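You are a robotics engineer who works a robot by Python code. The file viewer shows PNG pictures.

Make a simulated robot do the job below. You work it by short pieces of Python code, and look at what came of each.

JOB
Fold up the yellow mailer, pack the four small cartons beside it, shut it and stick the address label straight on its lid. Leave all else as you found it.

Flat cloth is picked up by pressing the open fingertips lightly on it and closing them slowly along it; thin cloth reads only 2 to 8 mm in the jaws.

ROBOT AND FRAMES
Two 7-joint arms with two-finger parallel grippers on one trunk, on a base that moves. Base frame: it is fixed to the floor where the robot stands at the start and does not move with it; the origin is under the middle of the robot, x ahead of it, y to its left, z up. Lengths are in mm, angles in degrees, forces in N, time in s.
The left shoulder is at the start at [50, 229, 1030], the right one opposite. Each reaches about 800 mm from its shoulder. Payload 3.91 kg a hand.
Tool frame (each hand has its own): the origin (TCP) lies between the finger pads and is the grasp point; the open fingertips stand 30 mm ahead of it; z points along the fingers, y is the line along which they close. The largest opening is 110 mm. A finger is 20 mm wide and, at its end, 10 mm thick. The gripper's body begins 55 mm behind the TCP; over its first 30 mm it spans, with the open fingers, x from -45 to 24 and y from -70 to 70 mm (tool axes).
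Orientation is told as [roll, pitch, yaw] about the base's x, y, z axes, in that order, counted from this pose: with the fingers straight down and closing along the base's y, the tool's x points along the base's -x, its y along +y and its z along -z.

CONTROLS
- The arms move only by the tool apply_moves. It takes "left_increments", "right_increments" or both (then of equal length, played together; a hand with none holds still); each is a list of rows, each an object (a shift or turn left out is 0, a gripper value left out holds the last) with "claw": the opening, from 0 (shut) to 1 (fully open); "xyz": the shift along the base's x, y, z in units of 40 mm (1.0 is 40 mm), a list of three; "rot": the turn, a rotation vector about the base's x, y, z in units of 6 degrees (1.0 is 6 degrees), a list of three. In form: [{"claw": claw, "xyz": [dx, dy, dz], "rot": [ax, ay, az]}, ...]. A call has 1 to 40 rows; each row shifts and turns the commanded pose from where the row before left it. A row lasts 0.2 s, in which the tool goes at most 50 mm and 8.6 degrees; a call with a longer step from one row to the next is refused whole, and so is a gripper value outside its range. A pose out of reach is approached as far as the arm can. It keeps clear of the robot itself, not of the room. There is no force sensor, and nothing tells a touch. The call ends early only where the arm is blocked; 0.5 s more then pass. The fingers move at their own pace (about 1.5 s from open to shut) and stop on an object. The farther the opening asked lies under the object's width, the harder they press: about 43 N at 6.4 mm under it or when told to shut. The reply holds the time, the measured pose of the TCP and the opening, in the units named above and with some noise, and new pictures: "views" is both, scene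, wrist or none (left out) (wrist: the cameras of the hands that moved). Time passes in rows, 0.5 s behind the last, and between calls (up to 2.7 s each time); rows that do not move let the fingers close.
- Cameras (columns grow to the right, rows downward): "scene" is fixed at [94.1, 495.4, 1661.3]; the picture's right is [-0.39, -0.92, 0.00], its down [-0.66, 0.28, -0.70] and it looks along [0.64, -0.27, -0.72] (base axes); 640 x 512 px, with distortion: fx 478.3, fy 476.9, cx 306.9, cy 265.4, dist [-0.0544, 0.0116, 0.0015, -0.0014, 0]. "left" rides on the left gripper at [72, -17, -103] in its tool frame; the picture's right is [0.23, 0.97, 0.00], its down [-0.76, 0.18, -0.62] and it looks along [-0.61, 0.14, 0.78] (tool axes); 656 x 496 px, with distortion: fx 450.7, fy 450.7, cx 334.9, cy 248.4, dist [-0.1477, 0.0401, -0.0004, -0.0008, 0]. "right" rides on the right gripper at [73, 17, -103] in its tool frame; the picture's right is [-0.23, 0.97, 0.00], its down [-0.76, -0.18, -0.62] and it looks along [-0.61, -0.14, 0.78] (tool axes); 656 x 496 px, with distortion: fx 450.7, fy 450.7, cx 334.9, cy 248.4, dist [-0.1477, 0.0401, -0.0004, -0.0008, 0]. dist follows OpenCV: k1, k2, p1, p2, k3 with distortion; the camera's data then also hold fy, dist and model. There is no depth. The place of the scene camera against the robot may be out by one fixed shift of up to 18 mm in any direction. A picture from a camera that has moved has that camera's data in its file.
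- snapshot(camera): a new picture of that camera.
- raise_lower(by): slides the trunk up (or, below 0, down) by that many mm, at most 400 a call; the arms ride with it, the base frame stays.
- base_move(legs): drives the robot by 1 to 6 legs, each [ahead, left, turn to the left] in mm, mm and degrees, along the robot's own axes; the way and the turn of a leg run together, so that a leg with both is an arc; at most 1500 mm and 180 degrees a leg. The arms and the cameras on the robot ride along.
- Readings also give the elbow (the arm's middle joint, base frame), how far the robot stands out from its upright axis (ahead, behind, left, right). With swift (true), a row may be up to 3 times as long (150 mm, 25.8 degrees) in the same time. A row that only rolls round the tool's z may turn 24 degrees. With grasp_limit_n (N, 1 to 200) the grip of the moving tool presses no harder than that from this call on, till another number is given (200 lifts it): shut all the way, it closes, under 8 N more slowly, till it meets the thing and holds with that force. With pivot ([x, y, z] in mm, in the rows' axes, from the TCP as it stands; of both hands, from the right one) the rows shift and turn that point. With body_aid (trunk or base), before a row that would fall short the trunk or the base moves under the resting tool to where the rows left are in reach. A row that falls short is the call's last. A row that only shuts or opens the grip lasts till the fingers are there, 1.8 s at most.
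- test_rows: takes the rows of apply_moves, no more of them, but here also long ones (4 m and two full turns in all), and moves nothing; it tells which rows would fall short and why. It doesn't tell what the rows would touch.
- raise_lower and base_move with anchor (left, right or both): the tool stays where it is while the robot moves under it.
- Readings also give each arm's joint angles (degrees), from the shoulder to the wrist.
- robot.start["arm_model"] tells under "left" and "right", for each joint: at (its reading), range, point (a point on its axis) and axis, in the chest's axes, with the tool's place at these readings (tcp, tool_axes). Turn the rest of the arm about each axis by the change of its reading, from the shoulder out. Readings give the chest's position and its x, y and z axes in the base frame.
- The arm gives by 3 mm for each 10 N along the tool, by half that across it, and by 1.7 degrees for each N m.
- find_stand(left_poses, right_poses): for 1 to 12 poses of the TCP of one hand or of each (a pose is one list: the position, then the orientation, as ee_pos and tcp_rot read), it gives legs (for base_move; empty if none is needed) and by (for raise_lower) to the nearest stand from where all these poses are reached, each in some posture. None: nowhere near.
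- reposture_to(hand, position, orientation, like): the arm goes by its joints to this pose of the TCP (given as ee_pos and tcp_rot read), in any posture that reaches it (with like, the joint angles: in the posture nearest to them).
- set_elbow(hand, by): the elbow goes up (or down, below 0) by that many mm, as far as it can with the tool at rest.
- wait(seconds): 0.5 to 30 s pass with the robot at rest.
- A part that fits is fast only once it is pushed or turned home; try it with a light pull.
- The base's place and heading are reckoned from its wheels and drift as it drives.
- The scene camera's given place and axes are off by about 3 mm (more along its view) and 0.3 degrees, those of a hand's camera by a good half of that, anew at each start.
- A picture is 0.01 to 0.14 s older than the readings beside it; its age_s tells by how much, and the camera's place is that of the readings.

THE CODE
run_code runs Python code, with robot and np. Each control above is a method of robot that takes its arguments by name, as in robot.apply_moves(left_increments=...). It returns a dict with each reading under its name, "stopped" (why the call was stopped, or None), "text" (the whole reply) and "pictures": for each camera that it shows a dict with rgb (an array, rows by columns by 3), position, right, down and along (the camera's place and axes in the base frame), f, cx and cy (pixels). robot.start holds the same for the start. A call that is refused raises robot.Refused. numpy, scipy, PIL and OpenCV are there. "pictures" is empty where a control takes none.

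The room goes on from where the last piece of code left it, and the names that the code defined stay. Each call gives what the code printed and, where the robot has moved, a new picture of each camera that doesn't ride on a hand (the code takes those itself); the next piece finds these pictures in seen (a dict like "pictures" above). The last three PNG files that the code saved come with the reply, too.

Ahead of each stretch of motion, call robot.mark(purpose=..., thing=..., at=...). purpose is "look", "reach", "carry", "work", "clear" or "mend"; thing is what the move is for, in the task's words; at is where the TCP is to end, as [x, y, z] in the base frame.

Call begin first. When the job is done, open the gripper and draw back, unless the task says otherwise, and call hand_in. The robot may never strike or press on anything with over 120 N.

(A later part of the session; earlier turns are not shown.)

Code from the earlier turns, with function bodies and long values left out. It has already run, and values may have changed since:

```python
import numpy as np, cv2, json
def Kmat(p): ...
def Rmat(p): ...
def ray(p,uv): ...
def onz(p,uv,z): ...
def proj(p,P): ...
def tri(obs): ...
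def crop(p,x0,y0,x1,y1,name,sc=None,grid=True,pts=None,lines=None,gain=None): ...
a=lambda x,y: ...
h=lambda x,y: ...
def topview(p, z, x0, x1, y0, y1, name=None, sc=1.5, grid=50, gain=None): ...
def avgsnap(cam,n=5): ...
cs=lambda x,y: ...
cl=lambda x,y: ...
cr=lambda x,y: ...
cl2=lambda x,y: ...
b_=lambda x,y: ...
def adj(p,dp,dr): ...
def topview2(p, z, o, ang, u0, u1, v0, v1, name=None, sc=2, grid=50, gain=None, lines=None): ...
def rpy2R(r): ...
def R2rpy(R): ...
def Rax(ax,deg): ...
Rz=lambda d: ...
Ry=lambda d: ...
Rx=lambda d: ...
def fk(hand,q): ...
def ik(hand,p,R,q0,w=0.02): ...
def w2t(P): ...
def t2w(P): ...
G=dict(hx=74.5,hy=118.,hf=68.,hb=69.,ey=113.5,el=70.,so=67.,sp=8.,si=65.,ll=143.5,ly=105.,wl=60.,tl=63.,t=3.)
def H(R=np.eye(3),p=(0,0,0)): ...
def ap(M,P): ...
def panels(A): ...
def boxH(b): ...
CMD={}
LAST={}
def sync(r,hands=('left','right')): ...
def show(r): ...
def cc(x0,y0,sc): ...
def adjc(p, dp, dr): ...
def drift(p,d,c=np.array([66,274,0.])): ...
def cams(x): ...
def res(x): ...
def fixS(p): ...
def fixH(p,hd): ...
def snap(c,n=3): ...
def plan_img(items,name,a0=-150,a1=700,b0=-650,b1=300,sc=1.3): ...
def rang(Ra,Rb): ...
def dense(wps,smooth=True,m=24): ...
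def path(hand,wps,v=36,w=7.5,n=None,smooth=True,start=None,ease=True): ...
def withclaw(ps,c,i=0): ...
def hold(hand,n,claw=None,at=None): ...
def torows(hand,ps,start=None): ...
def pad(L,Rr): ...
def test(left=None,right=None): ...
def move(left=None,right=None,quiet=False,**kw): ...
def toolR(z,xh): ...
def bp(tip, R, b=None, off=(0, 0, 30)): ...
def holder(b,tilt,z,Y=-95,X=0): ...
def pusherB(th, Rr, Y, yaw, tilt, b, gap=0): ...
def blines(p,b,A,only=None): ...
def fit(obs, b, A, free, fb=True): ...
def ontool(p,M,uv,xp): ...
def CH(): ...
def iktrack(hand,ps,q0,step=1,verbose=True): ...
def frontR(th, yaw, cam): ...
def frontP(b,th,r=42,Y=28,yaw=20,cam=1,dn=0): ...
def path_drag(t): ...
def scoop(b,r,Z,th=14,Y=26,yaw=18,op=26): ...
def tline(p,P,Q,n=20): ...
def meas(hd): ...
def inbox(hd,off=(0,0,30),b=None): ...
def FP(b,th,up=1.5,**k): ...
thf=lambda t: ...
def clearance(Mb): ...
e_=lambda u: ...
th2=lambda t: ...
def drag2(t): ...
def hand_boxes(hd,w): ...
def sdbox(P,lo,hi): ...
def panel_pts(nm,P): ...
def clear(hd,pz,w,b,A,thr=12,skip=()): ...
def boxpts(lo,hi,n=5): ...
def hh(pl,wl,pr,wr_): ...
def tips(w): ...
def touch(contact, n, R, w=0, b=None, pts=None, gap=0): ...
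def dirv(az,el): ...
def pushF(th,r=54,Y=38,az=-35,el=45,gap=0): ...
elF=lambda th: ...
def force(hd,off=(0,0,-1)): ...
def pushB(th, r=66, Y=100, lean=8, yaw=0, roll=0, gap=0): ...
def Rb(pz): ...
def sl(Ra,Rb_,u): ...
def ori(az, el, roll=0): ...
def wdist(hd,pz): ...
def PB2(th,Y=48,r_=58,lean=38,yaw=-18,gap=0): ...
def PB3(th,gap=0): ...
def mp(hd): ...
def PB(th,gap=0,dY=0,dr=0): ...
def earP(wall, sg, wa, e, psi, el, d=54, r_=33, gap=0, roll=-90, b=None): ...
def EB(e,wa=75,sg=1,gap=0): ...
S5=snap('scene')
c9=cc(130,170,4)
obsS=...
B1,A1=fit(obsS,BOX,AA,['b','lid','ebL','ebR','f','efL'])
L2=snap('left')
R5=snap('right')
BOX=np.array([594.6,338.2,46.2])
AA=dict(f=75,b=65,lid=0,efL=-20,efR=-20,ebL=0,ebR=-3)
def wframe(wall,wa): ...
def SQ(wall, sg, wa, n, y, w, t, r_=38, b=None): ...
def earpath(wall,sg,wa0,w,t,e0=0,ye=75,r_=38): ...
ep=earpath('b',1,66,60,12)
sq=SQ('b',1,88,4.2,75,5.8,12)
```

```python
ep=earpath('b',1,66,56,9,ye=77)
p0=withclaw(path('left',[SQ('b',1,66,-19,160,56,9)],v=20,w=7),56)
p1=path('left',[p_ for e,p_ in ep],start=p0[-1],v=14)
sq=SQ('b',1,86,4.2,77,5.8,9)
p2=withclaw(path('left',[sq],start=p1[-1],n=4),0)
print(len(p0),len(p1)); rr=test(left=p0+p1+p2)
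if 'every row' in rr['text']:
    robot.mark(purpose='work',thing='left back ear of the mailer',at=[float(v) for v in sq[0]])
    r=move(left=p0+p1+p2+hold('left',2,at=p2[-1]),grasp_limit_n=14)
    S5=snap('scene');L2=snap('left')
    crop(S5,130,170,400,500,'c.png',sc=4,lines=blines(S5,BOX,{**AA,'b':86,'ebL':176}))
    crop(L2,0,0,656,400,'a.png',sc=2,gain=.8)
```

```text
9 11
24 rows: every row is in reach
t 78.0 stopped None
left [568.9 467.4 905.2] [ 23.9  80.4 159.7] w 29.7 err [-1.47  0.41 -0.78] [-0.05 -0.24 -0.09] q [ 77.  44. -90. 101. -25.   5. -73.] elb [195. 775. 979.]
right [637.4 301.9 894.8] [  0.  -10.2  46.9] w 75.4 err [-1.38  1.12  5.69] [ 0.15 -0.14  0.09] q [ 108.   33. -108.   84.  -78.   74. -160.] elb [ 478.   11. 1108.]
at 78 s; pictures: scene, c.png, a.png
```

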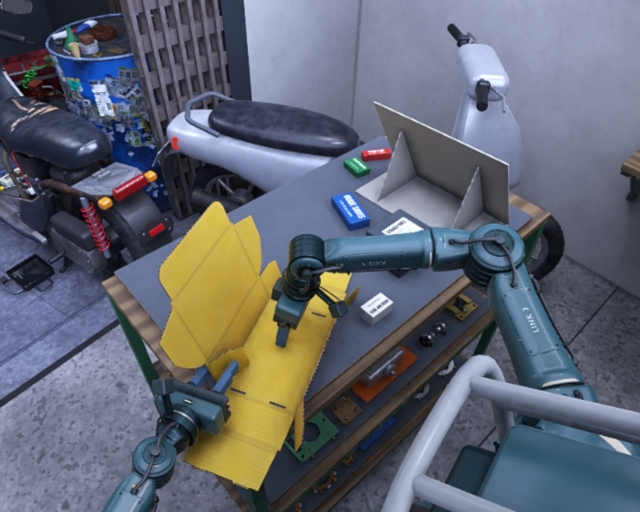

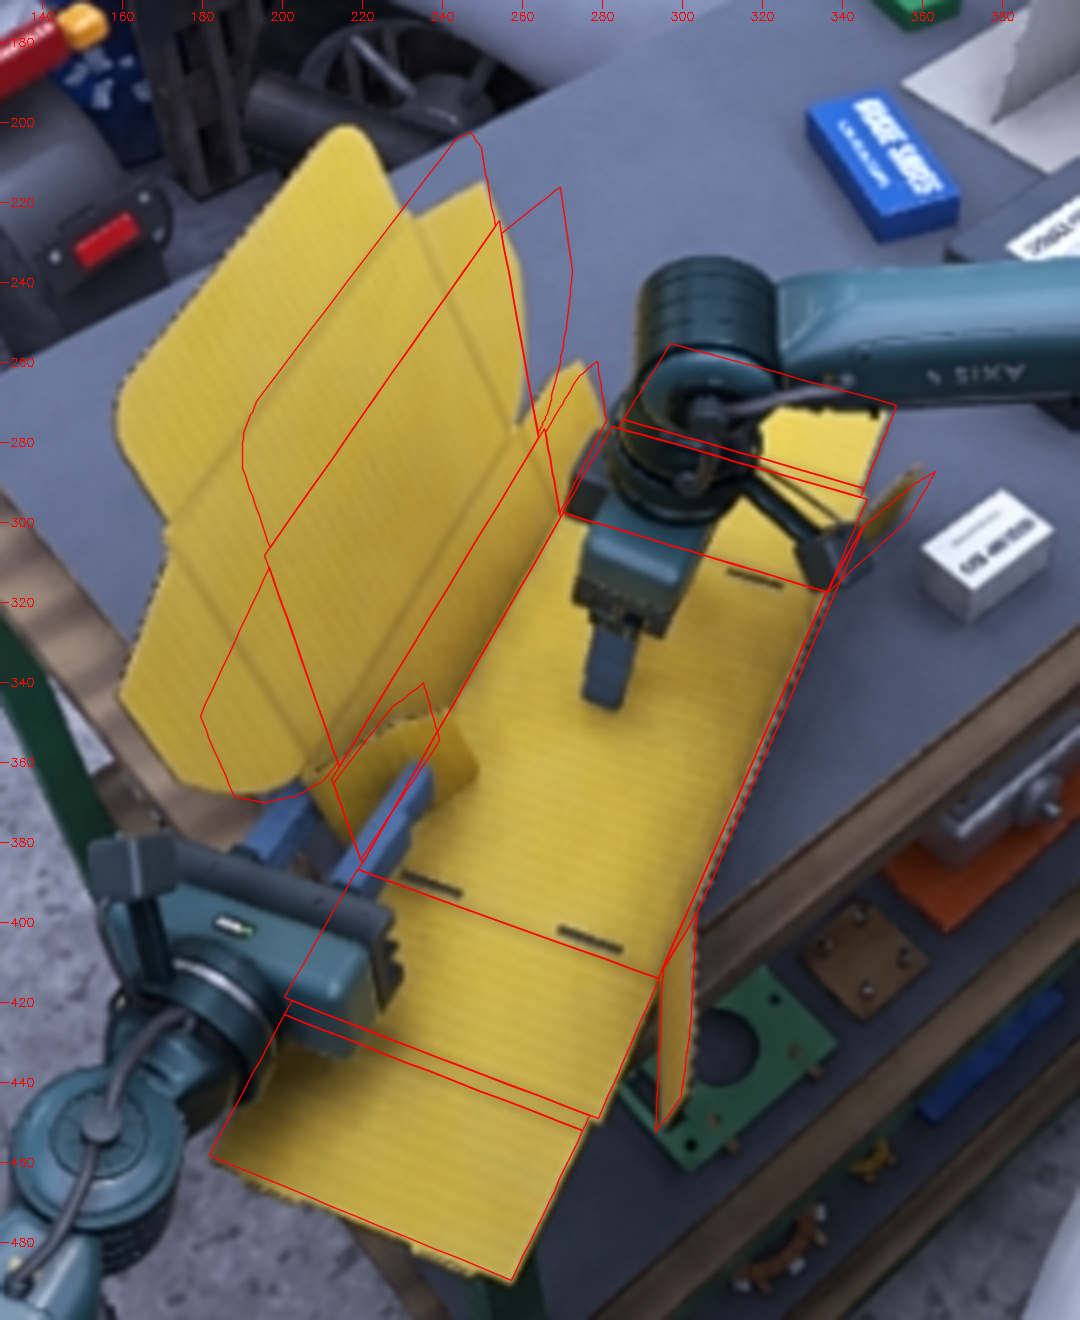

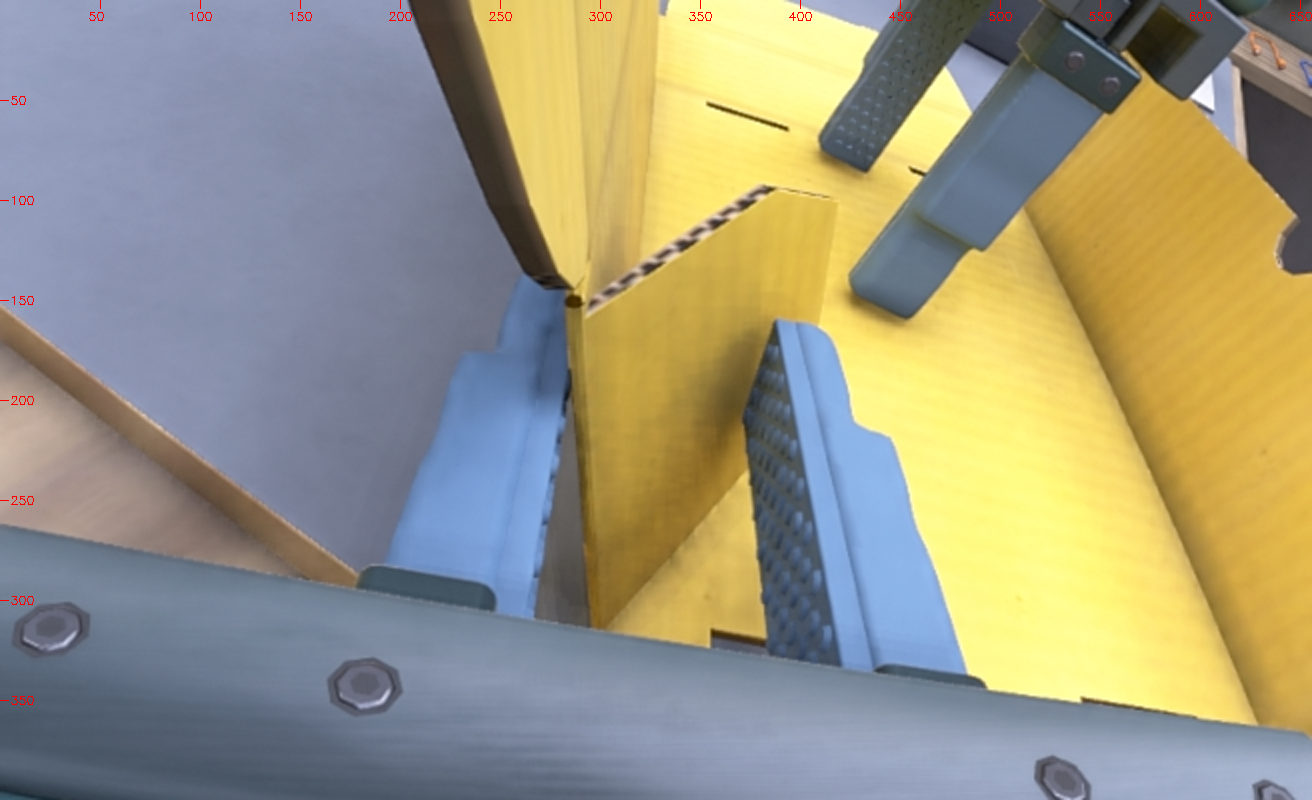

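```python
rel=withclaw(path('left',[SQ('b',1,80,36,82,56,9)],n=3),56)
fp=earpath('f',1,75,56,58,e0=-20,ye=76,r_=32)
Rmid=sl(Rb(rel[-1]),Rb(fp[0][1]),.5)
tr=path('left',[SQ('b',1,76,40,125,56,12),bp([20,165,85],sl(Rb(rel[-1]),Rb(fp[0][1]),.35)),bp([-105,170,100],sl(Rb(rel[-1]),Rb(fp[0][1]),.85)),SQ('f',1,75,-42,157,56,58,r_=70),SQ('f',1,75,-39,157,56,58,r_=32)],start=rel[-1],v=32)
A_={**AA,'b':72,'ebL':75}
print([(i,clear('left',p_,56,BOX,A_,thr=6)[:2]) for i,p_ in enumerate(tr)])
for e,p_ in fp: print(e,round(wdist('left',p_)),[c for c in clear('left',p_,56,BOX,{**A_,'f':np.interp(e,[-20,60],[75,83]),'efL':e},thr=9)][:4],hh(p_,56,CMD['right'],76))
p1=path('left',[p_ for e,p_ in fp],start=tr[-1],v=14)
sq=SQ('f',1,88,24,76,28,58,r_=32)
p2=withclaw(path('left',[sq],start=p1[-1],n=3),0)
rr=test(left=rel+tr+p1+p2)
```

```text
[(0, [(-3.8, 'tip+', 'ebL'), (-3.1, 'fin+', 'ebL')]), (1, [(-2.6, 'tip+', 'ebL')]), (2, []), (3, []), (4, []), (5, []), (6, []), (7, []), (8, []), (9, []), (10, []), (11, []), (12, []), (13, [(-1.3, 'fin-', 'efL'), (3.2, 'tip-', 'efL')])]
-20 259 [(-5.8, 'tip-', 'efL'), (-1.3, 'fin-', 'efL')] (165.5, 'cam', 'cam')
-5 263 [(-2.0, 'fin-', 'efL'), (-1.9, 'tip-', 'efL')] (164.6, 'tip-', 'body')
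10 271 [(-2.2, 'tip-', 'efL'), (-1.7, 'fin-', 'efL')] (159.0, 'tip-', 'body')
25 283 [(-3.9, 'tip-', 'efL'), (-0.1, 'fin-', 'efL')] (151.5, 'tip-', 'body')
40 298 [(-4.8, 'tip-', 'efL'), (1.0, 'fin-', 'efL')] (141.7, 'cam', 'body')
55 315 [(-6.0, 'tip-', 'efL'), (1.7, 'fin-', 'efL')] (131.1, 'cam', 'body')
70 322 [(-3.2, 'tip-', 'efL'), (7.7, 'fin-', 'efL')] (126.1, 'cam', 'body')
90 338 [(-4.8, 'tip-', 'efL'), (6.7, 'fin-', 'efL')] (108.8, 'tip-', 'body')
110 353 [(-4.6, 'tip-', 'efL'), (3.5, 'fin-', 'efL')] (92.5, 'cam', 'wrist')
135 372 [(-3.9, 'tip-', 'efL'), (3.1, 'fin-', 'efL')] (70.6, 'cam', 'wrist')
32 rows: every row is in reach
at 78 s; pictures: scene
```

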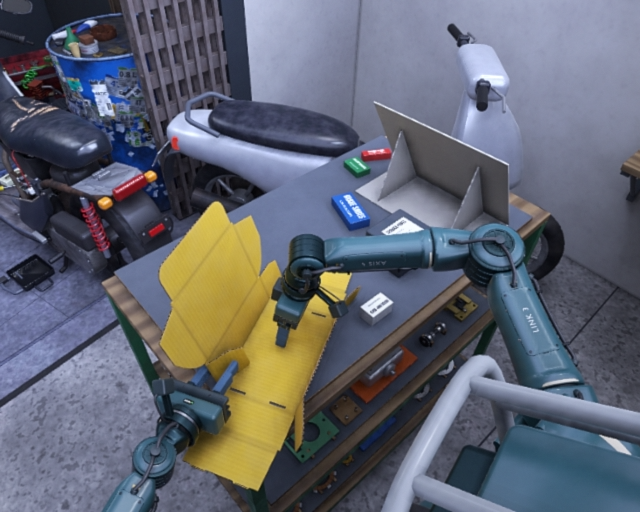

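```python
fp=earpath('f',1,75,56,58,e0=-20,ye=80,r_=32)
tr=path('left',[SQ('b',1,76,40,125,56,12),bp([20,165,85],sl(Rb(rel[-1]),Rb(fp[0][1]),.35)),bp([-108,170,102],sl(Rb(rel[-1]),Rb(fp[0][1]),.85)),SQ('f',1,75,-52,157,56,58,r_=70),SQ('f',1,75,-48,157,56,58,r_=33)],start=rel[-1],v=32)
print([(i,clear('left',p_,56,BOX,A_,thr=6)[:2]) for i,p_ in enumerate(tr)][2:])
p1=path('left',[p_ for e,p_ in fp],start=tr[-1],v=14)
sq=SQ('f',1,88,26,80,29,58,r_=32)
p2=withclaw(path('left',[sq],start=p1[-1],n=3),0)
rr=test(left=rel+tr+p1+p2)
if 'every row' in rr['text']:
    robot.mark(purpose='work',thing='left front ear of the mailer',at=[float(v) for v in sq[0]])
    r=move(left=rel+tr+p1+p2+hold('left',2,at=p2[-1]),grasp_limit_n=16)
    S5=snap('scene');L2=snap('left')
    crop(S5,130,170,400,500,'c.png',sc=4,lines=blines(S5,BOX,{**A_,'f':85,'efL':142}))
    crop(L2,0,0,656,400,'a.png',sc=2,gain=.8,lines=blines(L2,BOX,{**A_,'f':85,'efL':142},only=['f','efL','base']))
```

```text
[(2, []), (3, []), (4, []), (5, []), (6, []), (7, []), (8, []), (9, []), (10, []), (11, []), (12, []), (13, [])]
33 rows: every row is in reach
t 86.9 stopped None
left [479.6 357.6 920.3] [ -2.6  32.3 134.9] w 32.7 err [-0.79 -0.05 -0.81] [-0.08 -0.37  0.08] q [  90.   22.  -81.  111. -104.   71.   28.] elb [ 287.  697. 1036.]
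right [637.5 301.8 894.8] [  0.1 -10.3  46.9] w 75.4 err [-1.28  1.02  5.69] [ 0.29 -0.13  0.11] q [ 109.   33. -110.   84.  -76.   73. -160.] elb [ 478.   13. 1112.]
at 87 s; pictures: scene, c.png, a.png
```

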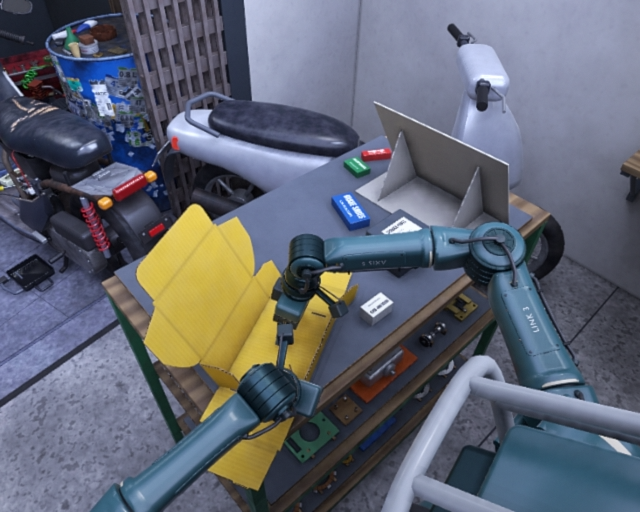

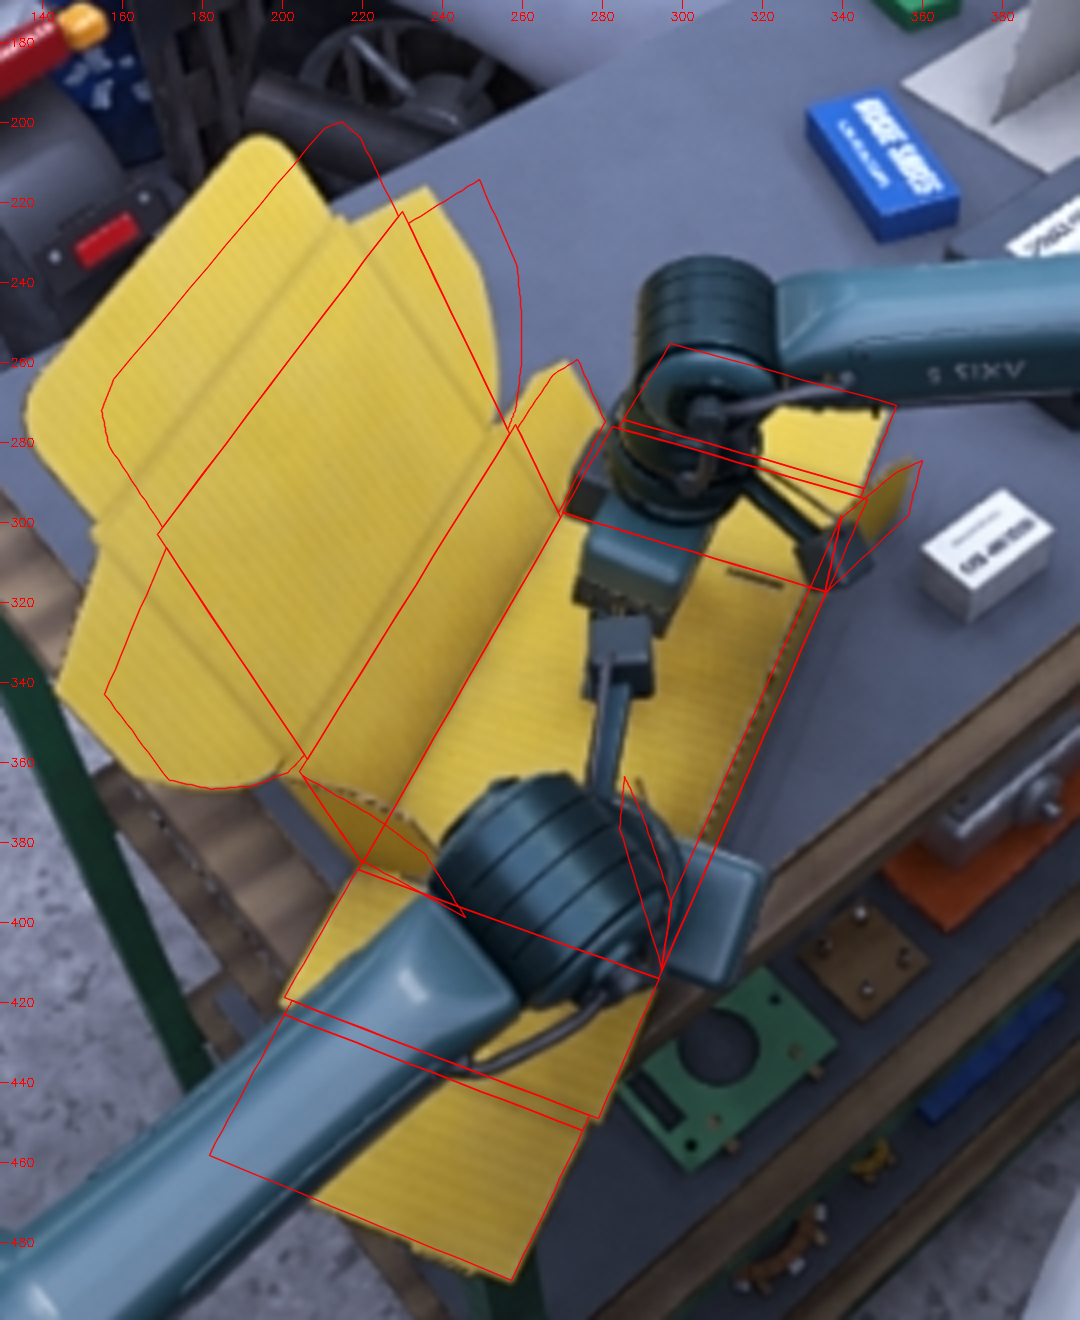

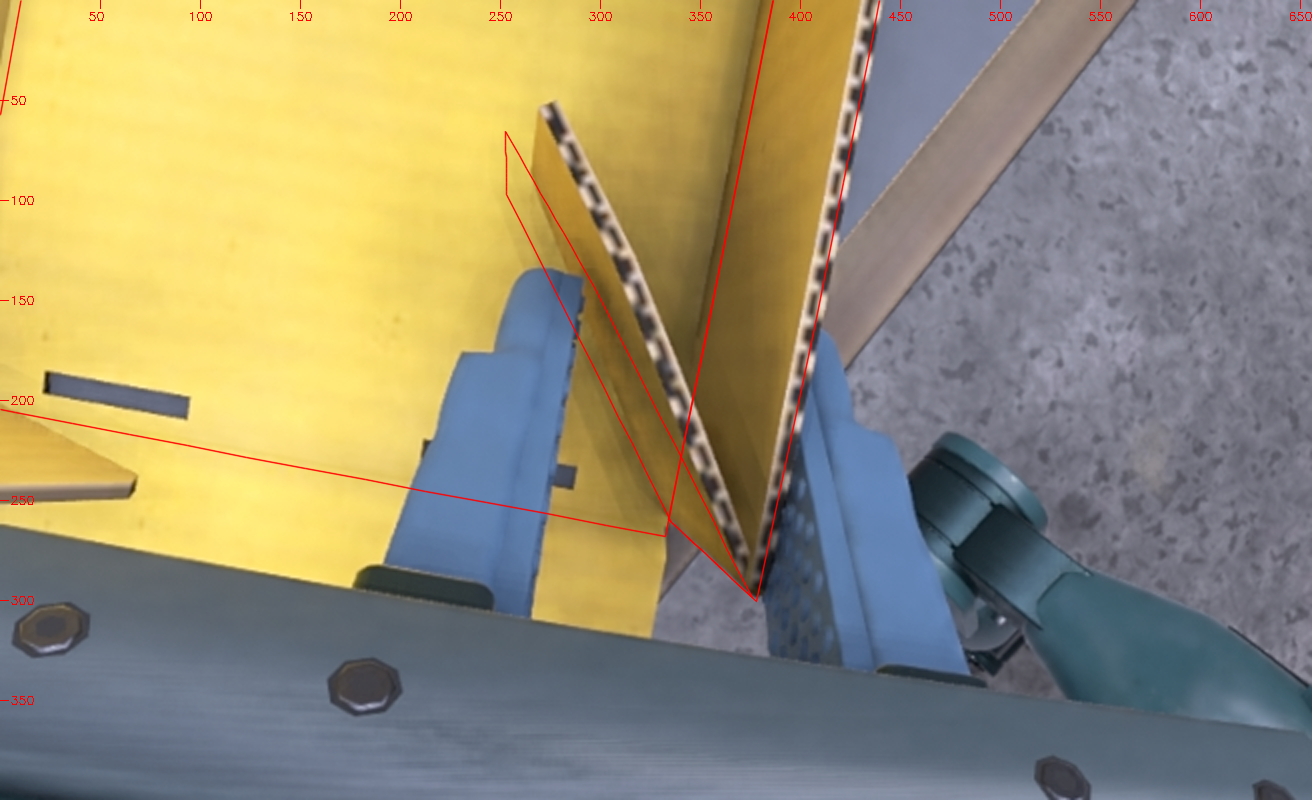

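```python
def sideR(sg,tau):
    t=np.radians(tau); return toolR([0,-sg*np.sin(t),-np.cos(t)],[-1,0,0])
def SL(sg,th,r_,tau,X=8,gap=0,b=None):
    # closed fingertips on the outside of the (straight) side wall
    t=np.radians(th); d=np.array([0,sg*np.cos(t),np.sin(t)]); n=np.array([0,sg*np.sin(t),-np.cos(t)])
    return touch(np.array([X,sg*G['hy'],1.3])+d*r_+n*1.3,n,sideR(sg,tau),gap=gap,b=b)
def SR(sg,tau,w,Zo,X=8,dY=0,b=None):
    # outer finger's tip on the upright outer wall at height Zo, jaws w apart
    R=sideR(sg,tau); c=np.array([0,sg*np.cos(np.radians(tau)),-np.sin(np.radians(tau))])
    return bp(np.array([X,sg*(G['hy']+1.3+dY),Zo])-c*w/2,R,b)
def phi_of(tau,w,Zo,dY=0):
    t=np.radians(tau); c=np.array([np.cos(t),-np.sin(t)]); z=np.array([-np.sin(t),-np.cos(t)])
    p=np.array([G['hy']+1.3+dY,Zo])-c*w
    pts=[p,p-c*9,p-c*10-z*3,p-z*27,p-z*60,p-c*15-z*27]
    for ph in np.arange(0,190,1.):
        s_=np.radians(ph/2); h2=np.array([G['hy'],69.3])+7*np.array([-np.sin(s_),np.cos(s_)]); f=np.radians(ph); d=np.array([-np.sin(f),np.cos(f)]); n=np.array([np.cos(f),np.sin(f)])
        rel=[((q-h2)@d,(q-h2)@n) for q in pts]; rel=[q for q in rel if q[0]>0]
        if rel and min(q[1] for q in rel)>=1.3: return ph,round(min(rel,key=lambda q:q[1])[0])
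    return None
ROLL=[(88,10,54),(84,30,54),(76,48,53),(66,54,52),(55,54,51),(44,53,50),(34,52,48),(25,51,45),(17,49,42),(11,45,38),(7,38,34),(4,30,31),(2,22,28),(0,14,26)]
for q in ROLL: print(q,phi_of(*q))
```

```text
(88, 10, 54) (np.float64(0.0), 4)
(84, 30, 54) (np.float64(17.0), 8)
(76, 48, 53) (np.float64(24.0), 25)
(66, 54, 52) (np.float64(39.0), 31)
(55, 54, 51) (np.float64(56.0), 33)
(44, 53, 50) (np.float64(73.0), 35)
(34, 52, 48) (np.float64(88.0), 37)
(25, 51, 45) (np.float64(103.0), 40)
(17, 49, 42) (np.float64(115.0), 43)
(11, 45, 38) (np.float64(127.0), 45)
(7, 38, 34) (np.float64(140.0), 45)
(4, 30, 31) (np.float64(152.0), 44)
(2, 22, 28) (np.float64(164.0), 44)
(0, 14, 26) (np.float64(175.0), 44)
at 87 s; pictures: none, as the robot has not moved
```

```python
Sc=snap('scene'); Lc=snap('left'); Rc=snap('right')
crop(Sc,150,150,470,420,'s.png',3)
crop(Lc,0,0,656,496,'l.png',1.5)
crop(Rc,0,0,656,496,'r.png',1.5)
```

```text
at 87 s; pictures: s.png, l.png, r.png
```

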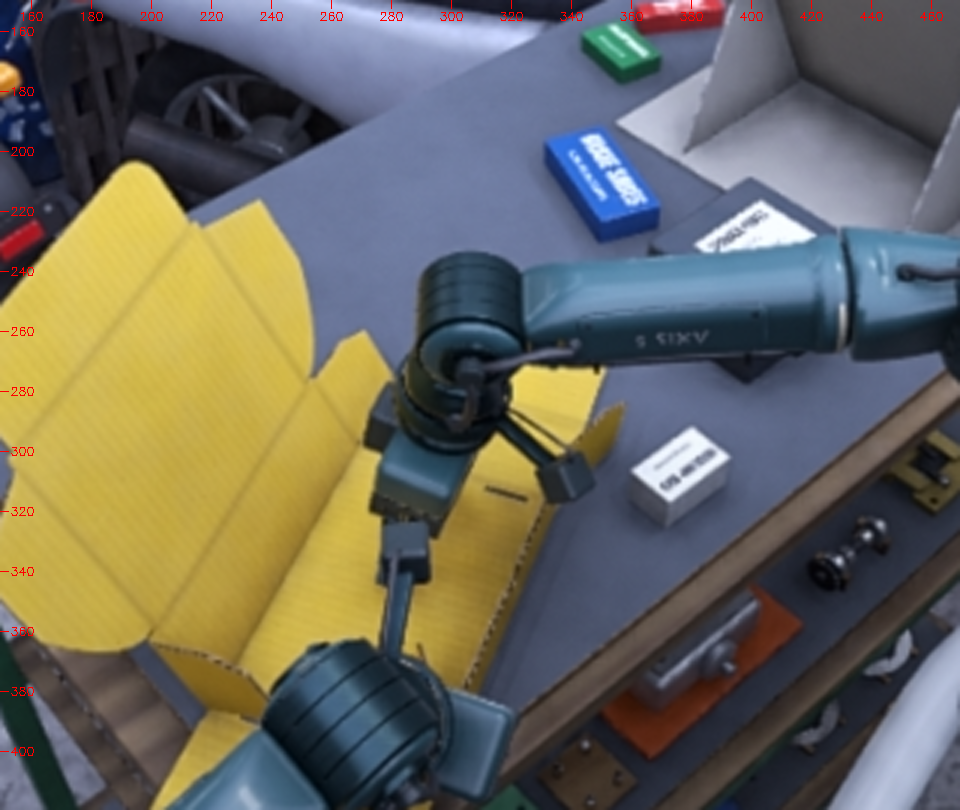

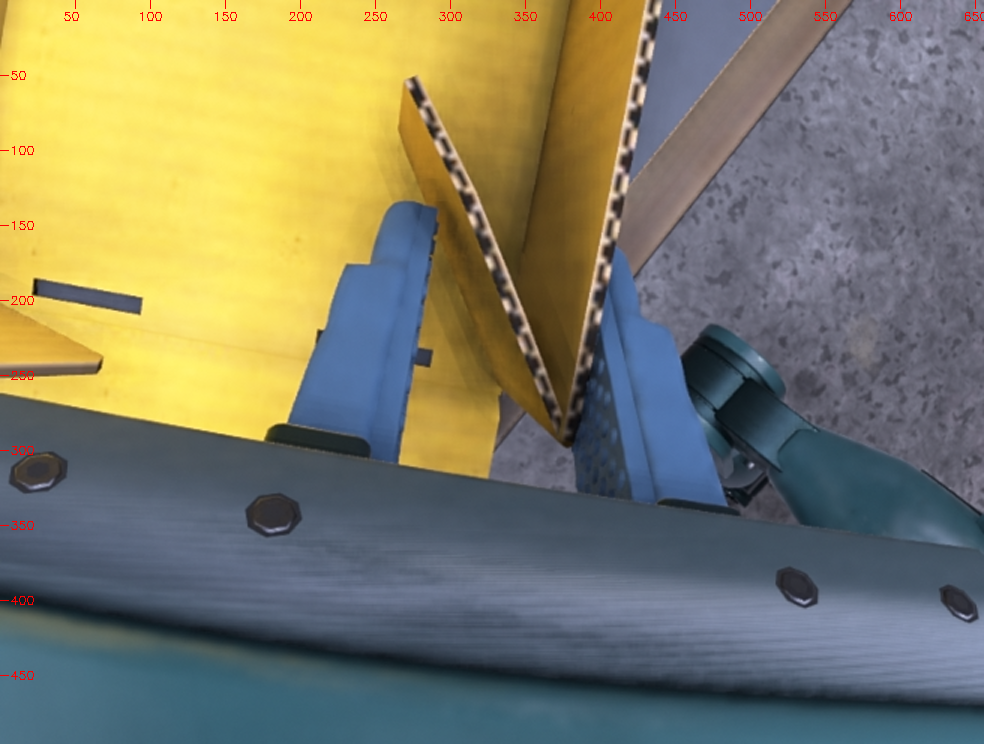

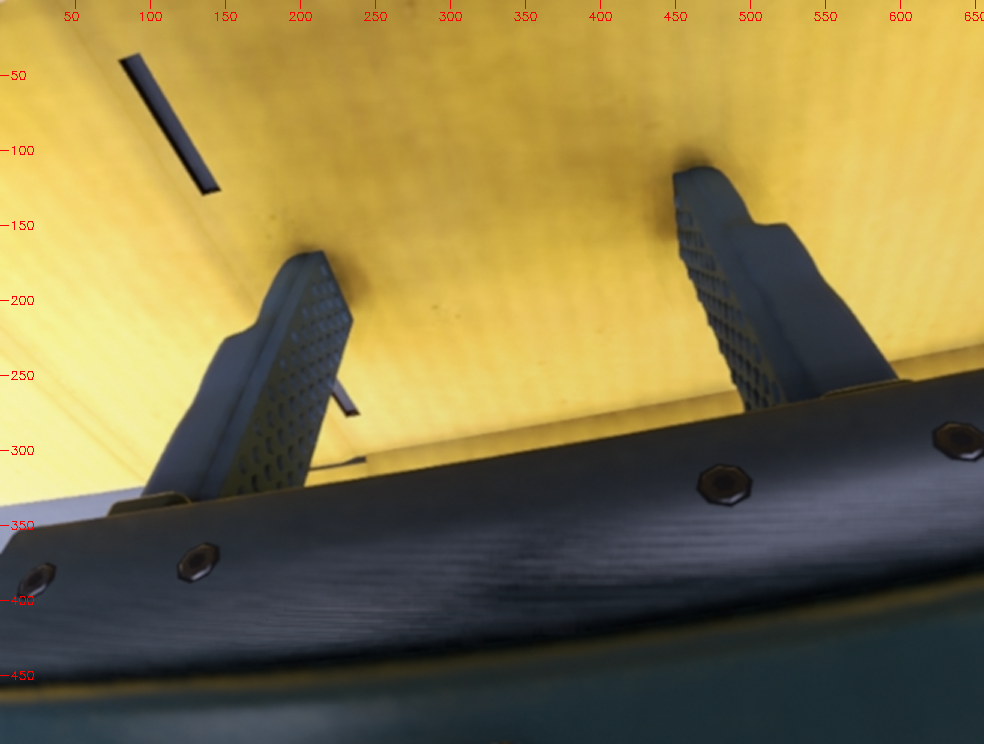

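```python
A1=dict(f=84,b=64,lid=0,efL=80,efR=-20,ebL=75,ebR=0)
print('tip now',inbox('left')[0]); print(inbox('left')[1].round(2))
rel=[SQ('f',1,88,38,80,56,58,r_=32),SQ('f',1,88,38,125,56,58,r_=36),SQ('f',1,88,38,170,56,58,r_=42)]
for pz in rel: print(ap(np.linalg.inv(boxH(BOX)),pz[0]+30*pz[1][:,2]).round(), clear('left',pz,56,BOX,A1,thr=8))
for th,r_,tau in [(0,112,75),(15,108,75),(30,100,75),(45,80,78),(60,60,80),(75,56,84),(90,54,88)]:
    pz=SL(1,th,r_,tau)
    print(th,ap(np.linalg.inv(boxH(BOX)),pz[0]+30*pz[1][:,2]).round(),pz[0].round(),R2rpy(pz[1]).round(),round(wdist('left',pz)),clear('left',pz,0,BOX,{**A1,'oL':th},thr=8))
for tau,w,Zo in ROLL:
    pz=SR(1,tau,w,Zo); ph=phi_of(tau,w,Zo)
    print(tau,w,Zo,ph,round(wdist('left',pz)),clear('left',pz,w,BOX,{**A1,'oL':90,'sL':ph[0]/2,'iL':ph[0]/2},thr=8),hh(pz,w,CMD['right'],76))
```

```text
tip now [-64.6   80.39  32.97]
[[-0.02 -1.    0.03]
 [-0.85 -0.   -0.53]
 [ 0.53 -0.04 -0.84]]
[-66.  80.  34.] [(3.6, 'fin-', 'efL')]
[-66. 125.  38.] [(-3.5, 'tip-', 'efL'), (7.8, 'fin-', 'efL')]
[-66. 170.  44.] []
0 [  8. 227.  -8.] [415. 521. 862.] [-75.   0.  46.] 306 [(-6.1, 'tip-', 'iL'), (-2.7, 'fin-', 'iL'), (-0.1, 'fin+', 'iL'), (0.9, 'tip+', 'iL')]
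15 [  8. 222.  20.] [419. 518. 890.] [-75.   0.  46.] 298 [(-7.0, 'fin-', 'iL'), (-2.0, 'tip-', 'iL'), (8.0, 'fin+', 'iL'), (8.0, 'tip+', 'iL')]
30 [  8. 207.  43.] [430. 507. 913.] [-75.   0.  46.] 296 [(-1.8, 'tip-', 'iL'), (0.4, 'fin-', 'iL'), (7.8, 'tip+', 'iL')]
45 [  8. 178.  52.] [451. 487. 920.] [-78.   0.  46.] 307 [(-0.8, 'tip-', 'iL'), (6.8, 'tip+', 'iL'), (7.3, 'tip-', 'sL')]
60 [  8. 151.  50.] [470. 469. 917.] [-80.   0.  46.] 320 [(-1.0, 'tip-', 'oL'), (-1.0, 'tip-', 'sL'), (4.3, 'tip-', 'iL'), (5.1, 'tip+', 'oL')]
75 [  8. 134.  54.] [482. 457. 919.] [-84.   0.  46.] 331 [(-0.3, 'tip-', 'oL'), (1.4, 'tip-', 'sL'), (2.9, 'tip+', 'oL'), (3.1, 'tip+', 'ebL'), (4.1, 'tip-', 'ebL'), (7.9, 'tip-', 'iL')]
90 [  8. 117.  55.] [494. 446. 918.] [-88.   0.  46.] 343 [(-0.5, 'tip+', 'ebL'), (-0.1, 'tip-', 'oL'), (0.3, 'tip+', 'oL'), (2.9, 'tip-', 'sL'), (3.5, 'tip-', 'ebL'), (4.0, 'tip+', 'efL'), (5.1, 'tip-', 'efL')]
88 10 54 (np.float64(0.0), 4) 342 [(-0.7, 'tip-', 'sL'), (-0.5, 'tip+', 'ebL'), (-0.5, 'tip-', 'oL'), (0.0, 'tip+', 'oL'), (1.1, 'tip-', 'iL'), (4.0, 'tip+', 'efL'), (7.3, 'tip-', 'ebL'), (7.6, 'tip-', 'efL')] (114.2, 'tip-', 'body')
84 30 54 (np.float64(17.0), 8) 337 [(-0.5, 'tip+', 'ebL'), (0.1, 'tip+', 'oL'), (0.2, 'tip-', 'iL'), (4.0, 'tip+', 'efL'), (6.4, 'tip-', 'sL')] (110.2, 'tip-', 'body')
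76 48 53 (np.float64(24.0), 25) 336 [(-0.5, 'tip+', 'ebL'), (0.0, 'tip+', 'oL'), (0.5, 'tip-', 'iL'), (4.0, 'tip+', 'efL')] (100.4, 'tip-', 'body')
66 54 52 (np.float64(39.0), 31) 344 [(-0.4, 'tip+', 'ebL'), (0.5, 'tip+', 'oL'), (0.6, 'tip-', 'iL'), (4.0, 'tip+', 'efL')] (88.4, 'tip-', 'body')
55 54 51 (np.float64(56.0), 33) 361 [(0.3, 'tip+', 'ebL'), (0.6, 'tip-', 'iL'), (0.7, 'tip+', 'oL'), (4.0, 'tip+', 'efL')] (77.7, 'tip-', 'body')
44 53 50 (np.float64(73.0), 35) 385 [(0.2, 'tip+', 'oL'), (0.9, 'tip+', 'ebL'), (0.9, 'tip-', 'iL'), (3.8, 'tip+', 'efL')] (69.1, 'tip-', 'body')
34 52 48 (np.float64(88.0), 37) 411 [(0.5, 'tip+', 'oL'), (0.5, 'tip-', 'iL'), (1.0, 'tip+', 'ebL'), (3.7, 'tip+', 'efL')] (63.1, 'tip-', 'body')
25 51 45 (np.float64(103.0), 40) 437 [(0.0, 'tip+', 'oL'), (0.6, 'tip+', 'ebL'), (0.7, 'tip-', 'iL'), (3.7, 'tip+', 'efL')] (60.4, 'tip-', 'body')
17 49 42 (np.float64(115.0), 43) 460 [(0.2, 'tip+', 'oL'), (0.6, 'tip+', 'ebL'), (0.6, 'tip-', 'iL'), (3.4, 'tip+', 'efL'), (7.8, 'fin+', 'ebL'), (7.9, 'tip+', 'sL')] (58.4, 'body', 'body')
11 45 38 (np.float64(127.0), 45) 477 [(0.2, 'tip+', 'oL'), (0.3, 'tip-', 'iL'), (0.7, 'tip+', 'ebL'), (3.1, 'tip+', 'efL'), (5.2, 'fin+', 'oL'), (5.9, 'fin+', 'sL'), (6.5, 'fin+', 'ebL'), (6.7, 'tip+', 'sL'), (7.4, 'fin+', 'efL')] (49.6, 'body', 'body')
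7 38 34 (np.float64(140.0), 45) 486 [(0.2, 'tip+', 'oL'), (0.4, 'tip-', 'iL'), (0.9, 'tip+', 'ebL'), (2.8, 'tip+', 'efL'), (3.3, 'fin+', 'oL'), (4.3, 'fin+', 'sL'), (5.1, 'fin+', 'ebL'), (5.7, 'fin+', 'efL')] (46.3, 'body', 'body')
4 30 31 (np.float64(152.0), 44) 491 [(0.2, 'tip+', 'oL'), (0.2, 'tip-', 'iL'), (0.7, 'tip+', 'ebL'), (1.9, 'fin+', 'oL'), (2.6, 'tip+', 'efL'), (2.7, 'fin+', 'sL'), (4.1, 'fin+', 'ebL'), (5.4, 'fin+', 'efL')] (45.4, 'body', 'body')
2 22 28 (np.float64(164.0), 44) 494 [(0.0, 'tip+', 'oL'), (0.5, 'tip-', 'iL'), (0.7, 'tip+', 'ebL'), (1.0, 'fin+', 'oL'), (1.4, 'fin+', 'sL'), (2.3, 'tip+', 'efL'), (2.9, 'fin+', 'ebL'), (5.1, 'fin+', 'efL'), (7.1, 'fin-', 'iL')] (46.3, 'body', 'body')
0 14 26 (np.float64(175.0), 44) 497 [(0.0, 'fin+', 'oL'), (0.0, 'fin+', 'sL'), (0.0, 'tip+', 'oL'), (0.6, 'tip-', 'iL'), (0.8, 'tip+', 'ebL'), (2.0, 'tip+', 'efL'), (2.4, 'fin+', 'ebL'), (3.0, 'fin-', 'iL'), (4.4, 'fin-', 'sL'), (4.8, 'fin+', 'efL'), (7.0, 'fin+', 'iL')] (47.3, 'body', 'body')
at 87 s; pictures: none, as the robot has not moved
```

```python
Ra=Rb(rel[2]); Rs=sideR(1,75)
wp1=rel+[bp([-45,235,52],sl(Ra,Rs,.35)),bp([-10,280,30],sl(Ra,Rs,.75)),bp([8,278,-12],Rs),bp([8,245,-24],Rs)]
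p_open=hold('left',2,56)
P1=path('left',wp1,v=40,w=8)
lift=[bp([8,230,-10],Rs)]+[SL(1,th,r_,tau) for th,r_,tau in [(15,108,75),(30,98,75),(45,80,77),(60,60,80),(75,55,84),(88,53,88)]]
P2=path('left',lift,v=22,w=6,start=P1[-1])
print(len(P1),len(P2))
Bi=np.linalg.inv(boxH(BOX))
for i,pz in enumerate(P1):
    print(i,ap(Bi,pz[0]+30*pz[1][:,2]).round(),round(wdist('left',pz)),clear('left',pz,56 if i<5 else 20,BOX,A1,thr=10))
P3=[SR(1,*x)+[None] for x in ROLL]
o=iktrack('left',P1+P2+P3,LAST['left_joint angles'],step=2)
test(left=P1+P2+P3)
print(robot.start['arm_model']['left'])
```

```text
17 9
0 [-69.  99.  35.] 361 [(-8.3, 'fin-', 'efL'), (-2.7, 'tip-', 'efL')]
1 [-66. 136.  39.] 332 [(5.0, 'tip-', 'efL')]
2 [-65. 172.  44.] 303 []
3 [-61. 192.  46.] 278 []
4 [-57. 208.  48.] 257 []
5 [-53. 221.  50.] 240 []
6 [-47. 232.  52.] 227 []
7 [-40. 242.  52.] 218 []
8 [-32. 253.  50.] 214 []
9 [-24. 263.  46.] 215 []
10 [-17. 272.  40.] 221 []
11 [-12. 278.  33.] 230 []
12 [ -7. 282.  24.] 244 []
13 [ -1. 283.  10.] 263 []
14 [  5. 281.  -5.] 287 []
15 [  9. 262. -19.] 305 [(0.0, 'tip-', 'iL')]
16 [  8. 245. -24.] 309 [(0.2, 'tip-', 'iL'), (8.0, 'fin-', 'iL')]
0 [  90.   25.  -80.  115. -103.   72.   29.] 0.0 elb [339. 343.   3.]
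2 [ 90.  39. -77. 128. -99.  72.  28.] 0.0 elb [303. 409.   5.]
4 [  89.   50.  -77.  138. -105.   68.   16.] 0.0 elb [265. 453.   0.]
6 [  85.   60.  -75.  142. -108.   60.   -1.] 7.4 elb [223. 487. -11.]
8 [  71.   70.  -66.  142. -107.   49.  -27.] 16.9 elb [170. 514. -32.]
10 [  56.   81.  -61.  142. -105.   31.  -52.] 12.1 elb [112. 532. -30.]
12 [ 50.  86. -65. 141. -99.  15. -80.] 0.0 elb [ 85. 537. -18.]
14 [  22.   81.  -44.  132.  -48.   13. -153.] 0.1 elb [ 86. 534. -50.]
16 [  31.   72.  -54.  127.  -61.   13. -147.] 0.0 elb [117. 519. -90.]
18 [  43.   71.  -62.  128.  -76.   13. -127.] 0.0 elb [138. 516. -81.]
20 [  50.   69.  -62.  130.  -90.   17. -107.] 0.0 elb [156. 511. -76.]
22 [  51.   60.  -60.  127. -104.   19.  -94.] 0.0 elb [ 189.  488. -101.]
24 [  47.   50.  -59.  121. -112.   14.  -92.] 0.0 elb [ 211.  456. -138.]
26 [  46.   47.  -59.  119. -114.   12.  -93.] 0.0 elb [ 217.  446. -147.]
28 [  55.   45.  -57.  121. -115.   31.  -83.] 0.0 elb [ 244.  438. -123.]
30 [  71.   38.  -61.  115. -107.   57.  -79.] 0.0 elb [294. 405. -76.]
32 [ 82.  27. -67. 103. -99.  77. -79.] 0.0 elb [333. 353. -30.]
34 [ 89.  17. -72.  90. -94.  91. -80.] 0.0 elb [352. 301.  -1.]
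36 [ 91.  12. -75.  82. -92.  98. -82.] 0.0 elb [358. 273.   8.]
38 [ 91.  10. -77.  80. -91. 101. -82.] 0.0 elb [359. 263.  10.]
39 [ 91.   9. -78.  79. -91. 103. -83.] 0.0 elb [359. 260.  11.]
40 rows: left hand would fall short: row 8, 9, 10, 11, 12, 13, 14 (row 8: joint 4 at its end (1 is at the shoulder); short by 13.0 mm and 8.0 degrees; another posture of the arm reaches the last pose; with body_aid the robot looks for a place from which the rows are in reach)
{'at': [-9.23, 138.18, 53.26, 107.7, -32.12, 100.8, -128.22], 'range': [[-66.0, 170.0], [-23.0, 147.0], [-147.0, 147.0], [2.0, 144.0], [-164.0, 164.0], [-115.0, 115.0], [-172.0, 172.0]], 'point': [[50.0, 164.6, 0.0], [50.0, 229.0, 0.0], [61.1, 291.0, 68.4], [100.6, 423.8, 236.7], [165.3, 358.7, 271.3], [289.3, 201.3, 309.5], [289.3, 201.3, 254.5]], 'axis': [[0.0, -1.0, 0.0], [0.987, 0.0, -0.1604], [-0.1196, -0.6668, -0.7356], [0.727, 0.4458, -0.5222], [-0.6078, 0.7717, -0.1874], [0.7856, 0.6187, 0.0], [-0.0001, 0.0001, 1.0]], 'slides': [False, False, False, False, False, False, False], 'tcp': [289.3, 201.3, 119.5], 'tool_axes': [[-1.0, -0.0001, -0.0001], [-0.0001, 1.0, -0.0001], [0.0001, -0.0001, -1.0]]}
at 87 s; pictures: scene
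```

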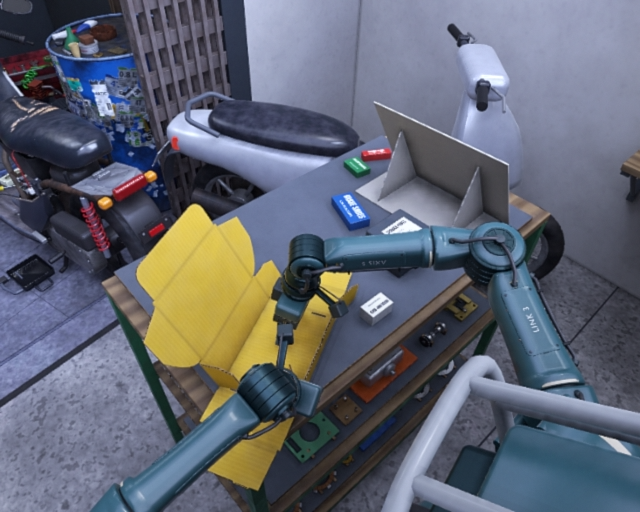

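```python
def yz(R,d): return Rz(d)@R
rel=[SQ('f',1,88,38,80,56,58,r_=32),SQ('f',1,88,38,125,56,58,r_=36)]
for yw in (0,-15,-25):
    wp1=rel+[bp([-60,172,42],yz(sl(Ra,Rs,.08),yw*.2)),bp([-25,232,36],yz(sl(Ra,Rs,.45),yw*.8)),bp([6,272,16],yz(sl(Ra,Rs,.85),yw)),bp([10,274,-14],yz(Rs,yw)),bp([8,245,-23],yz(Rs,yw*.6))]
    P1=path('left',wp1,v=40,w=8)
    P2=path('left',lift,v=22,w=6,start=P1[-1])
    print('yaw',yw,len(P1),[round(wdist('left',pz)) for pz in P1])
    o=iktrack('left',P1+P2,LAST['left_joint angles'],step=2)
for i,pz in enumerate(P1):
    print(i,ap(Bi,pz[0]+30*pz[1][:,2]).round(),clear('left',pz,56 if i<4 else max(0,56-14*(i-3)),BOX,A1,thr=10))
```

```text
yaw 0 16 [361, 330, 294, 273, 257, 244, 235, 231, 231, 235, 244, 255, 269, 289, 305, 309]
0 [  90.   25.  -80.  115. -103.   72.   29.] 0.0 elb [339. 343.   3.]
2 [  90.   40.  -78.  130. -103.   70.   23.] 0.0 elb [299. 415.   2.]
4 [  87.   52.  -79.  138. -110.   63.   10.] 0.0 elb [256. 461.  -6.]
6 [  83.   62.  -80.  142. -117.   53.   -6.] 0.9 elb [210. 495. -15.]
8 [  77.   72.  -80.  142. -118.   38.  -28.] 4.3 elb [160. 519. -22.]
10 [  74.   81.  -85.  141. -116.   22.  -51.] 0.0 elb [117. 532. -18.]
12 [  66.   83.  -84.  135.  -78.   10. -109.] 0.1 elb [101. 535. -21.]
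14 [  34.   77.  -58.  128.  -42.   13. -164.] 0.0 elb [108. 527. -67.]
16 [  49.   73.  -73.  127.  -54.    9. -150.] 0.0 elb [137. 520. -67.]
18 [  71.   73.  -89.  129.  -68.    7. -128.] 0.0 elb [156. 519. -36.]
20 [ 75.  67. -88. 129. -99.   8. -92.] 0.0 elb [185. 507. -35.]
22 [  62.   58.  -75.  124. -118.   11.  -79.] 0.0 elb [212. 481. -81.]
24 [  52.   50.  -67.  119. -125.    7.  -79.] 0.0 elb [ 223.  455. -124.]
yaw -15 17 [361, 330, 299, 283, 271, 264, 260, 261, 263, 269, 279, 292, 307, 322, 342, 345, 338]
0 [  90.   25.  -80.  115. -103.   72.   29.] 0.0 elb [339. 343.   3.]
2 [  89.   41.  -78.  129. -101.   69.   19.] 0.0 elb [297. 417.   0.]
4 [  86.   52.  -77.  135. -103.   61.    1.] 0.0 elb [255. 463. -10.]
6 [  82.   62.  -78.  137. -103.   51.  -20.] 0.0 elb [212. 493. -17.]
8 [ 78.  70. -79. 136. -97.  39. -47.] 0.0 elb [171. 514. -21.]
10 [ 71.  77. -78. 133. -78.  29. -85.] 0.0 elb [135. 527. -24.]
12 [  59.   79.  -71.  127.  -50.   28. -131.] 0.0 elb [118. 530. -33.]
14 [  46.   77.  -64.  120.  -32.   33. -170.] 0.0 elb [120. 526. -56.]
16 [  36.   70.  -56.  120.  -43.   26. -165.] 0.0 elb [130. 515. -91.]
18 [  50.   72.  -72.  127.  -59.   10. -145.] 0.0 elb [141. 518. -68.]
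20 [  68.   72.  -84.  129.  -76.    8. -120.] 0.0 elb [156. 518. -42.]
22 [  69.   66.  -81.  128. -100.   11.  -93.] 0.0 elb [184. 505. -48.]
24 [  59.   57.  -72.  124. -116.   12.  -82.] 0.0 elb [211. 479. -89.]
26 [  51.   50.  -66.  119. -123.    7.  -82.] 0.0 elb [ 222.  454. -127.]
yaw -25 18 [360, 330, 302, 290, 281, 276, 276, 278, 285, 291, 302, 315, 330, 347, 364, 384, 370, 359]
0 [  90.   25.  -80.  115. -103.   72.   29.] 0.0 elb [339. 343.   3.]
2 [  89.   41.  -78.  128. -100.   69.   17.] 0.0 elb [298. 417.  -1.]
4 [  85.   52.  -76.  133. -100.   61.   -4.] 0.0 elb [257. 460. -12.]
6 [ 81.  61. -76. 134. -96.  51. -28.] 0.0 elb [218. 490. -21.]
8 [ 76.  67. -74. 132. -85.  44. -57.] 0.0 elb [185. 508. -28.]
10 [ 68.  73. -71. 128. -69.  38. -93.] 0.0 elb [153. 520. -35.]
12 [  57.   75.  -65.  122.  -49.   39. -131.] 0.0 elb [137. 524. -46.]
14 [  48.   72.  -59.  115.  -36.   46. -161.] 0.0 elb [138. 519. -67.]
16 [  33.   67.  -48.  113.  -41.   43. -169.] 0.0 elb [ 134.  508. -107.]
18 [  33.   67.  -51.  118.  -46.   31. -163.] 0.0 elb [ 133.  509. -105.]
20 [  43.   71.  -64.  127.  -64.   12. -141.] 0.0 elb [136. 517. -80.]
22 [  55.   71.  -70.  129.  -81.   12. -117.] 0.0 elb [149. 517. -62.]
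24 [ 58.  65. -68. 128. -99.  16. -97.] 0.0 elb [178. 503. -72.]
26 [  53.   56.  -65.  124. -112.   15.  -88.] 0.0 elb [ 206.  476. -106.]
28 [  49.   49.  -63.  119. -117.    9.  -89.] 0.0 elb [ 218.  452. -137.]
0 [-69.  99.  35.] [(-8.0, 'fin-', 'efL'), (-3.0, 'tip-', 'efL')]
1 [-65. 137.  39.] [(4.2, 'tip-', 'efL')]
2 [-61. 170.  42.] []
3 [-53. 185.  42.] []
4 [-47. 197.  42.] []
5 [-41. 207.  41.] []
6 [-36. 216.  40.] []
7 [-31. 224.  38.] []
8 [-25. 232.  36.] []
9 [-18. 240.  34.] []
10 [-11. 249.  32.] []
11 [ -4. 258.  29.] []
12 [  2. 265.  24.] []
13 [  5. 271.  18.] []
14 [  8. 274.   6.] []
15 [ 10. 274. -12.] []
16 [ 10. 259. -21.] [(9.9, 'tip-', 'iL')]
17 [  8. 245. -23.] [(6.5, 'fin-', 'iL'), (8.3, 'tip-', 'iL')]
at 87 s; pictures: none, as the robot has not moved
```

```python
def SL2(sg,th,r_,R,X=8,gap=0,b=None):
    t=np.radians(th); d=np.array([0,sg*np.cos(t),np.sin(t)]); n=np.array([0,sg*np.sin(t),-np.cos(t)])
    return touch(np.array([X,sg*G['hy'],1.3])+d*r_+n*1.3,n,R,gap=gap,b=b)
yw=-14; Rs2=yz(Rs,yw)@Rz(-25)
wp1=rel+[bp([-60,172,42],sl(Ra,Rs2,.1)),bp([-25,232,36],yz(sl(Ra,Rs2,.5),-4)),bp([6,272,16],sl(Ra,Rs2,.88)),bp([10,274,-14],Rs2),bp([9,245,-25],Rs2)]
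P1=path('left',wp1,v=40,w=8)
lift=[bp([8,231,-12],Rs2)]+[SL2(1,th,r_,yz(sideR(1,tau),yw*u)@Rz(-25*u)) for th,r_,tau,u in [(15,108,75,.9),(30,98,75,.7),(45,80,77,.5),(60,60,80,.3),(75,55,84,.1),(88,53,88,0)]]
P2=path('left',lift,v=20,w=6,start=P1[-1])
print(len(P1),len(P2),[round(wdist('left',pz)) for pz in P1])
o=iktrack('left',P1+P2+P3[:4],LAST['left_joint angles'],step=2)
for i,pz in enumerate(P1):
    print(i,ap(Bi,pz[0]+30*pz[1][:,2]).round(),clear('left',pz,56 if i<4 else max(0,56-14*(i-3)),BOX,A1,thr=10))
for pz in P2: print(ap(Bi,pz[0]+30*pz[1][:,2]).round(),[c for c in clear('left',pz,0,BOX,A1,thr=15) if c[2][0] not in 'ois'])
test(left=P1+P2+P3[:8])
```

```text
14 10 [360, 328, 292, 276, 267, 264, 266, 271, 280, 294, 311, 333, 354, 357]
0 [  90.   25.  -80.  115. -103.   72.   29.] 0.0 elb [339. 343.   3.]
2 [  88.   42.  -78.  130. -103.   68.   21.] 0.0 elb [293. 423.  -3.]
4 [  84.   56.  -77.  136. -104.   56.    0.] 0.0 elb [239. 475. -17.]
6 [ 78.  67. -77. 136. -97.  42. -27.] 0.0 elb [187. 507. -25.]
8 [ 70.  76. -76. 133. -78.  30. -67.] 0.0 elb [141. 525. -28.]
10 [  54.   79.  -67.  126.  -46.   28. -119.] 0.0 elb [116. 530. -38.]
12 [  42.   72.  -61.  117.  -32.   33. -150.] 0.0 elb [130. 519. -76.]
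14 [  46.   68.  -65.  116.  -38.   31. -144.] 0.0 elb [150. 510. -85.]
16 [  53.   68.  -66.  119.  -43.   28. -136.] 0.0 elb [160. 510. -73.]
18 [  62.   66.  -72.  122.  -54.   22. -126.] 0.0 elb [179. 505. -63.]
20 [  69.   60.  -81.  122.  -67.   11. -118.] 0.0 elb [211. 488. -60.]
22 [  80.   54.  -98.  120.  -66.   -9. -125.] 0.0 elb [244. 468. -38.]
24 [  80.   52.  -99.  119.  -66.  -12. -127.] 0.0 elb [253. 461. -40.]
26 [ 111.   45. -123.  121.  -41.  -12. -132.] 0.0 elb [269. 438.  72.]
27 [ 125.   37. -133.  119.  -32.   -7. -128.] 0.0 elb [268. 403. 138.]
0 [-69.  99.  35.] [(-8.1, 'fin-', 'efL'), (-3.0, 'tip-', 'efL')]
1 [-65. 137.  39.] [(5.1, 'tip-', 'efL')]
2 [-60. 173.  42.] []
3 [-51. 190.  43.] []
4 [-44. 204.  42.] []
5 [-37. 215.  40.] []
6 [-29. 226.  37.] []
7 [-21. 237.  35.] []
8 [-12. 250.  32.] []
9 [ -2. 261.  27.] []
10 [  5. 270.  19.] []
11 [  8. 274.   2.] []
12 [ 10. 262. -21.] [(8.5, 'tip-', 'iL')]
13 [  9. 245. -25.] [(7.7, 'tip-', 'iL'), (8.9, 'fin-', 'iL')]
[  8. 236. -19.] []
[  8. 228.  -2.] []
[  8. 223.  17.] []
[  8. 214.  33.] []
[  8. 198.  45.] []
[  8. 179.  51.] []
[  8. 160.  50.] []
[  8. 143.  52.] [(10.4, 'tip-', 'ebL'), (10.6, 'tip+', 'ebL')]
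[  8. 127.  54.] [(-1.0, 'tip+', 'ebL'), (2.6, 'tip-', 'ebL'), (4.9, 'tip+', 'efL'), (5.7, 'tip-', 'efL')]
[  8. 119.  54.] [(-0.5, 'tip+', 'ebL'), (2.9, 'tip-', 'ebL'), (4.0, 'tip+', 'efL'), (5.1, 'tip-', 'efL'), (12.2, 'body', 'TABLE'), (14.7, 'fin+', 'ebL')]
32 rows: every row is in reach
at 87 s; pictures: scene
```

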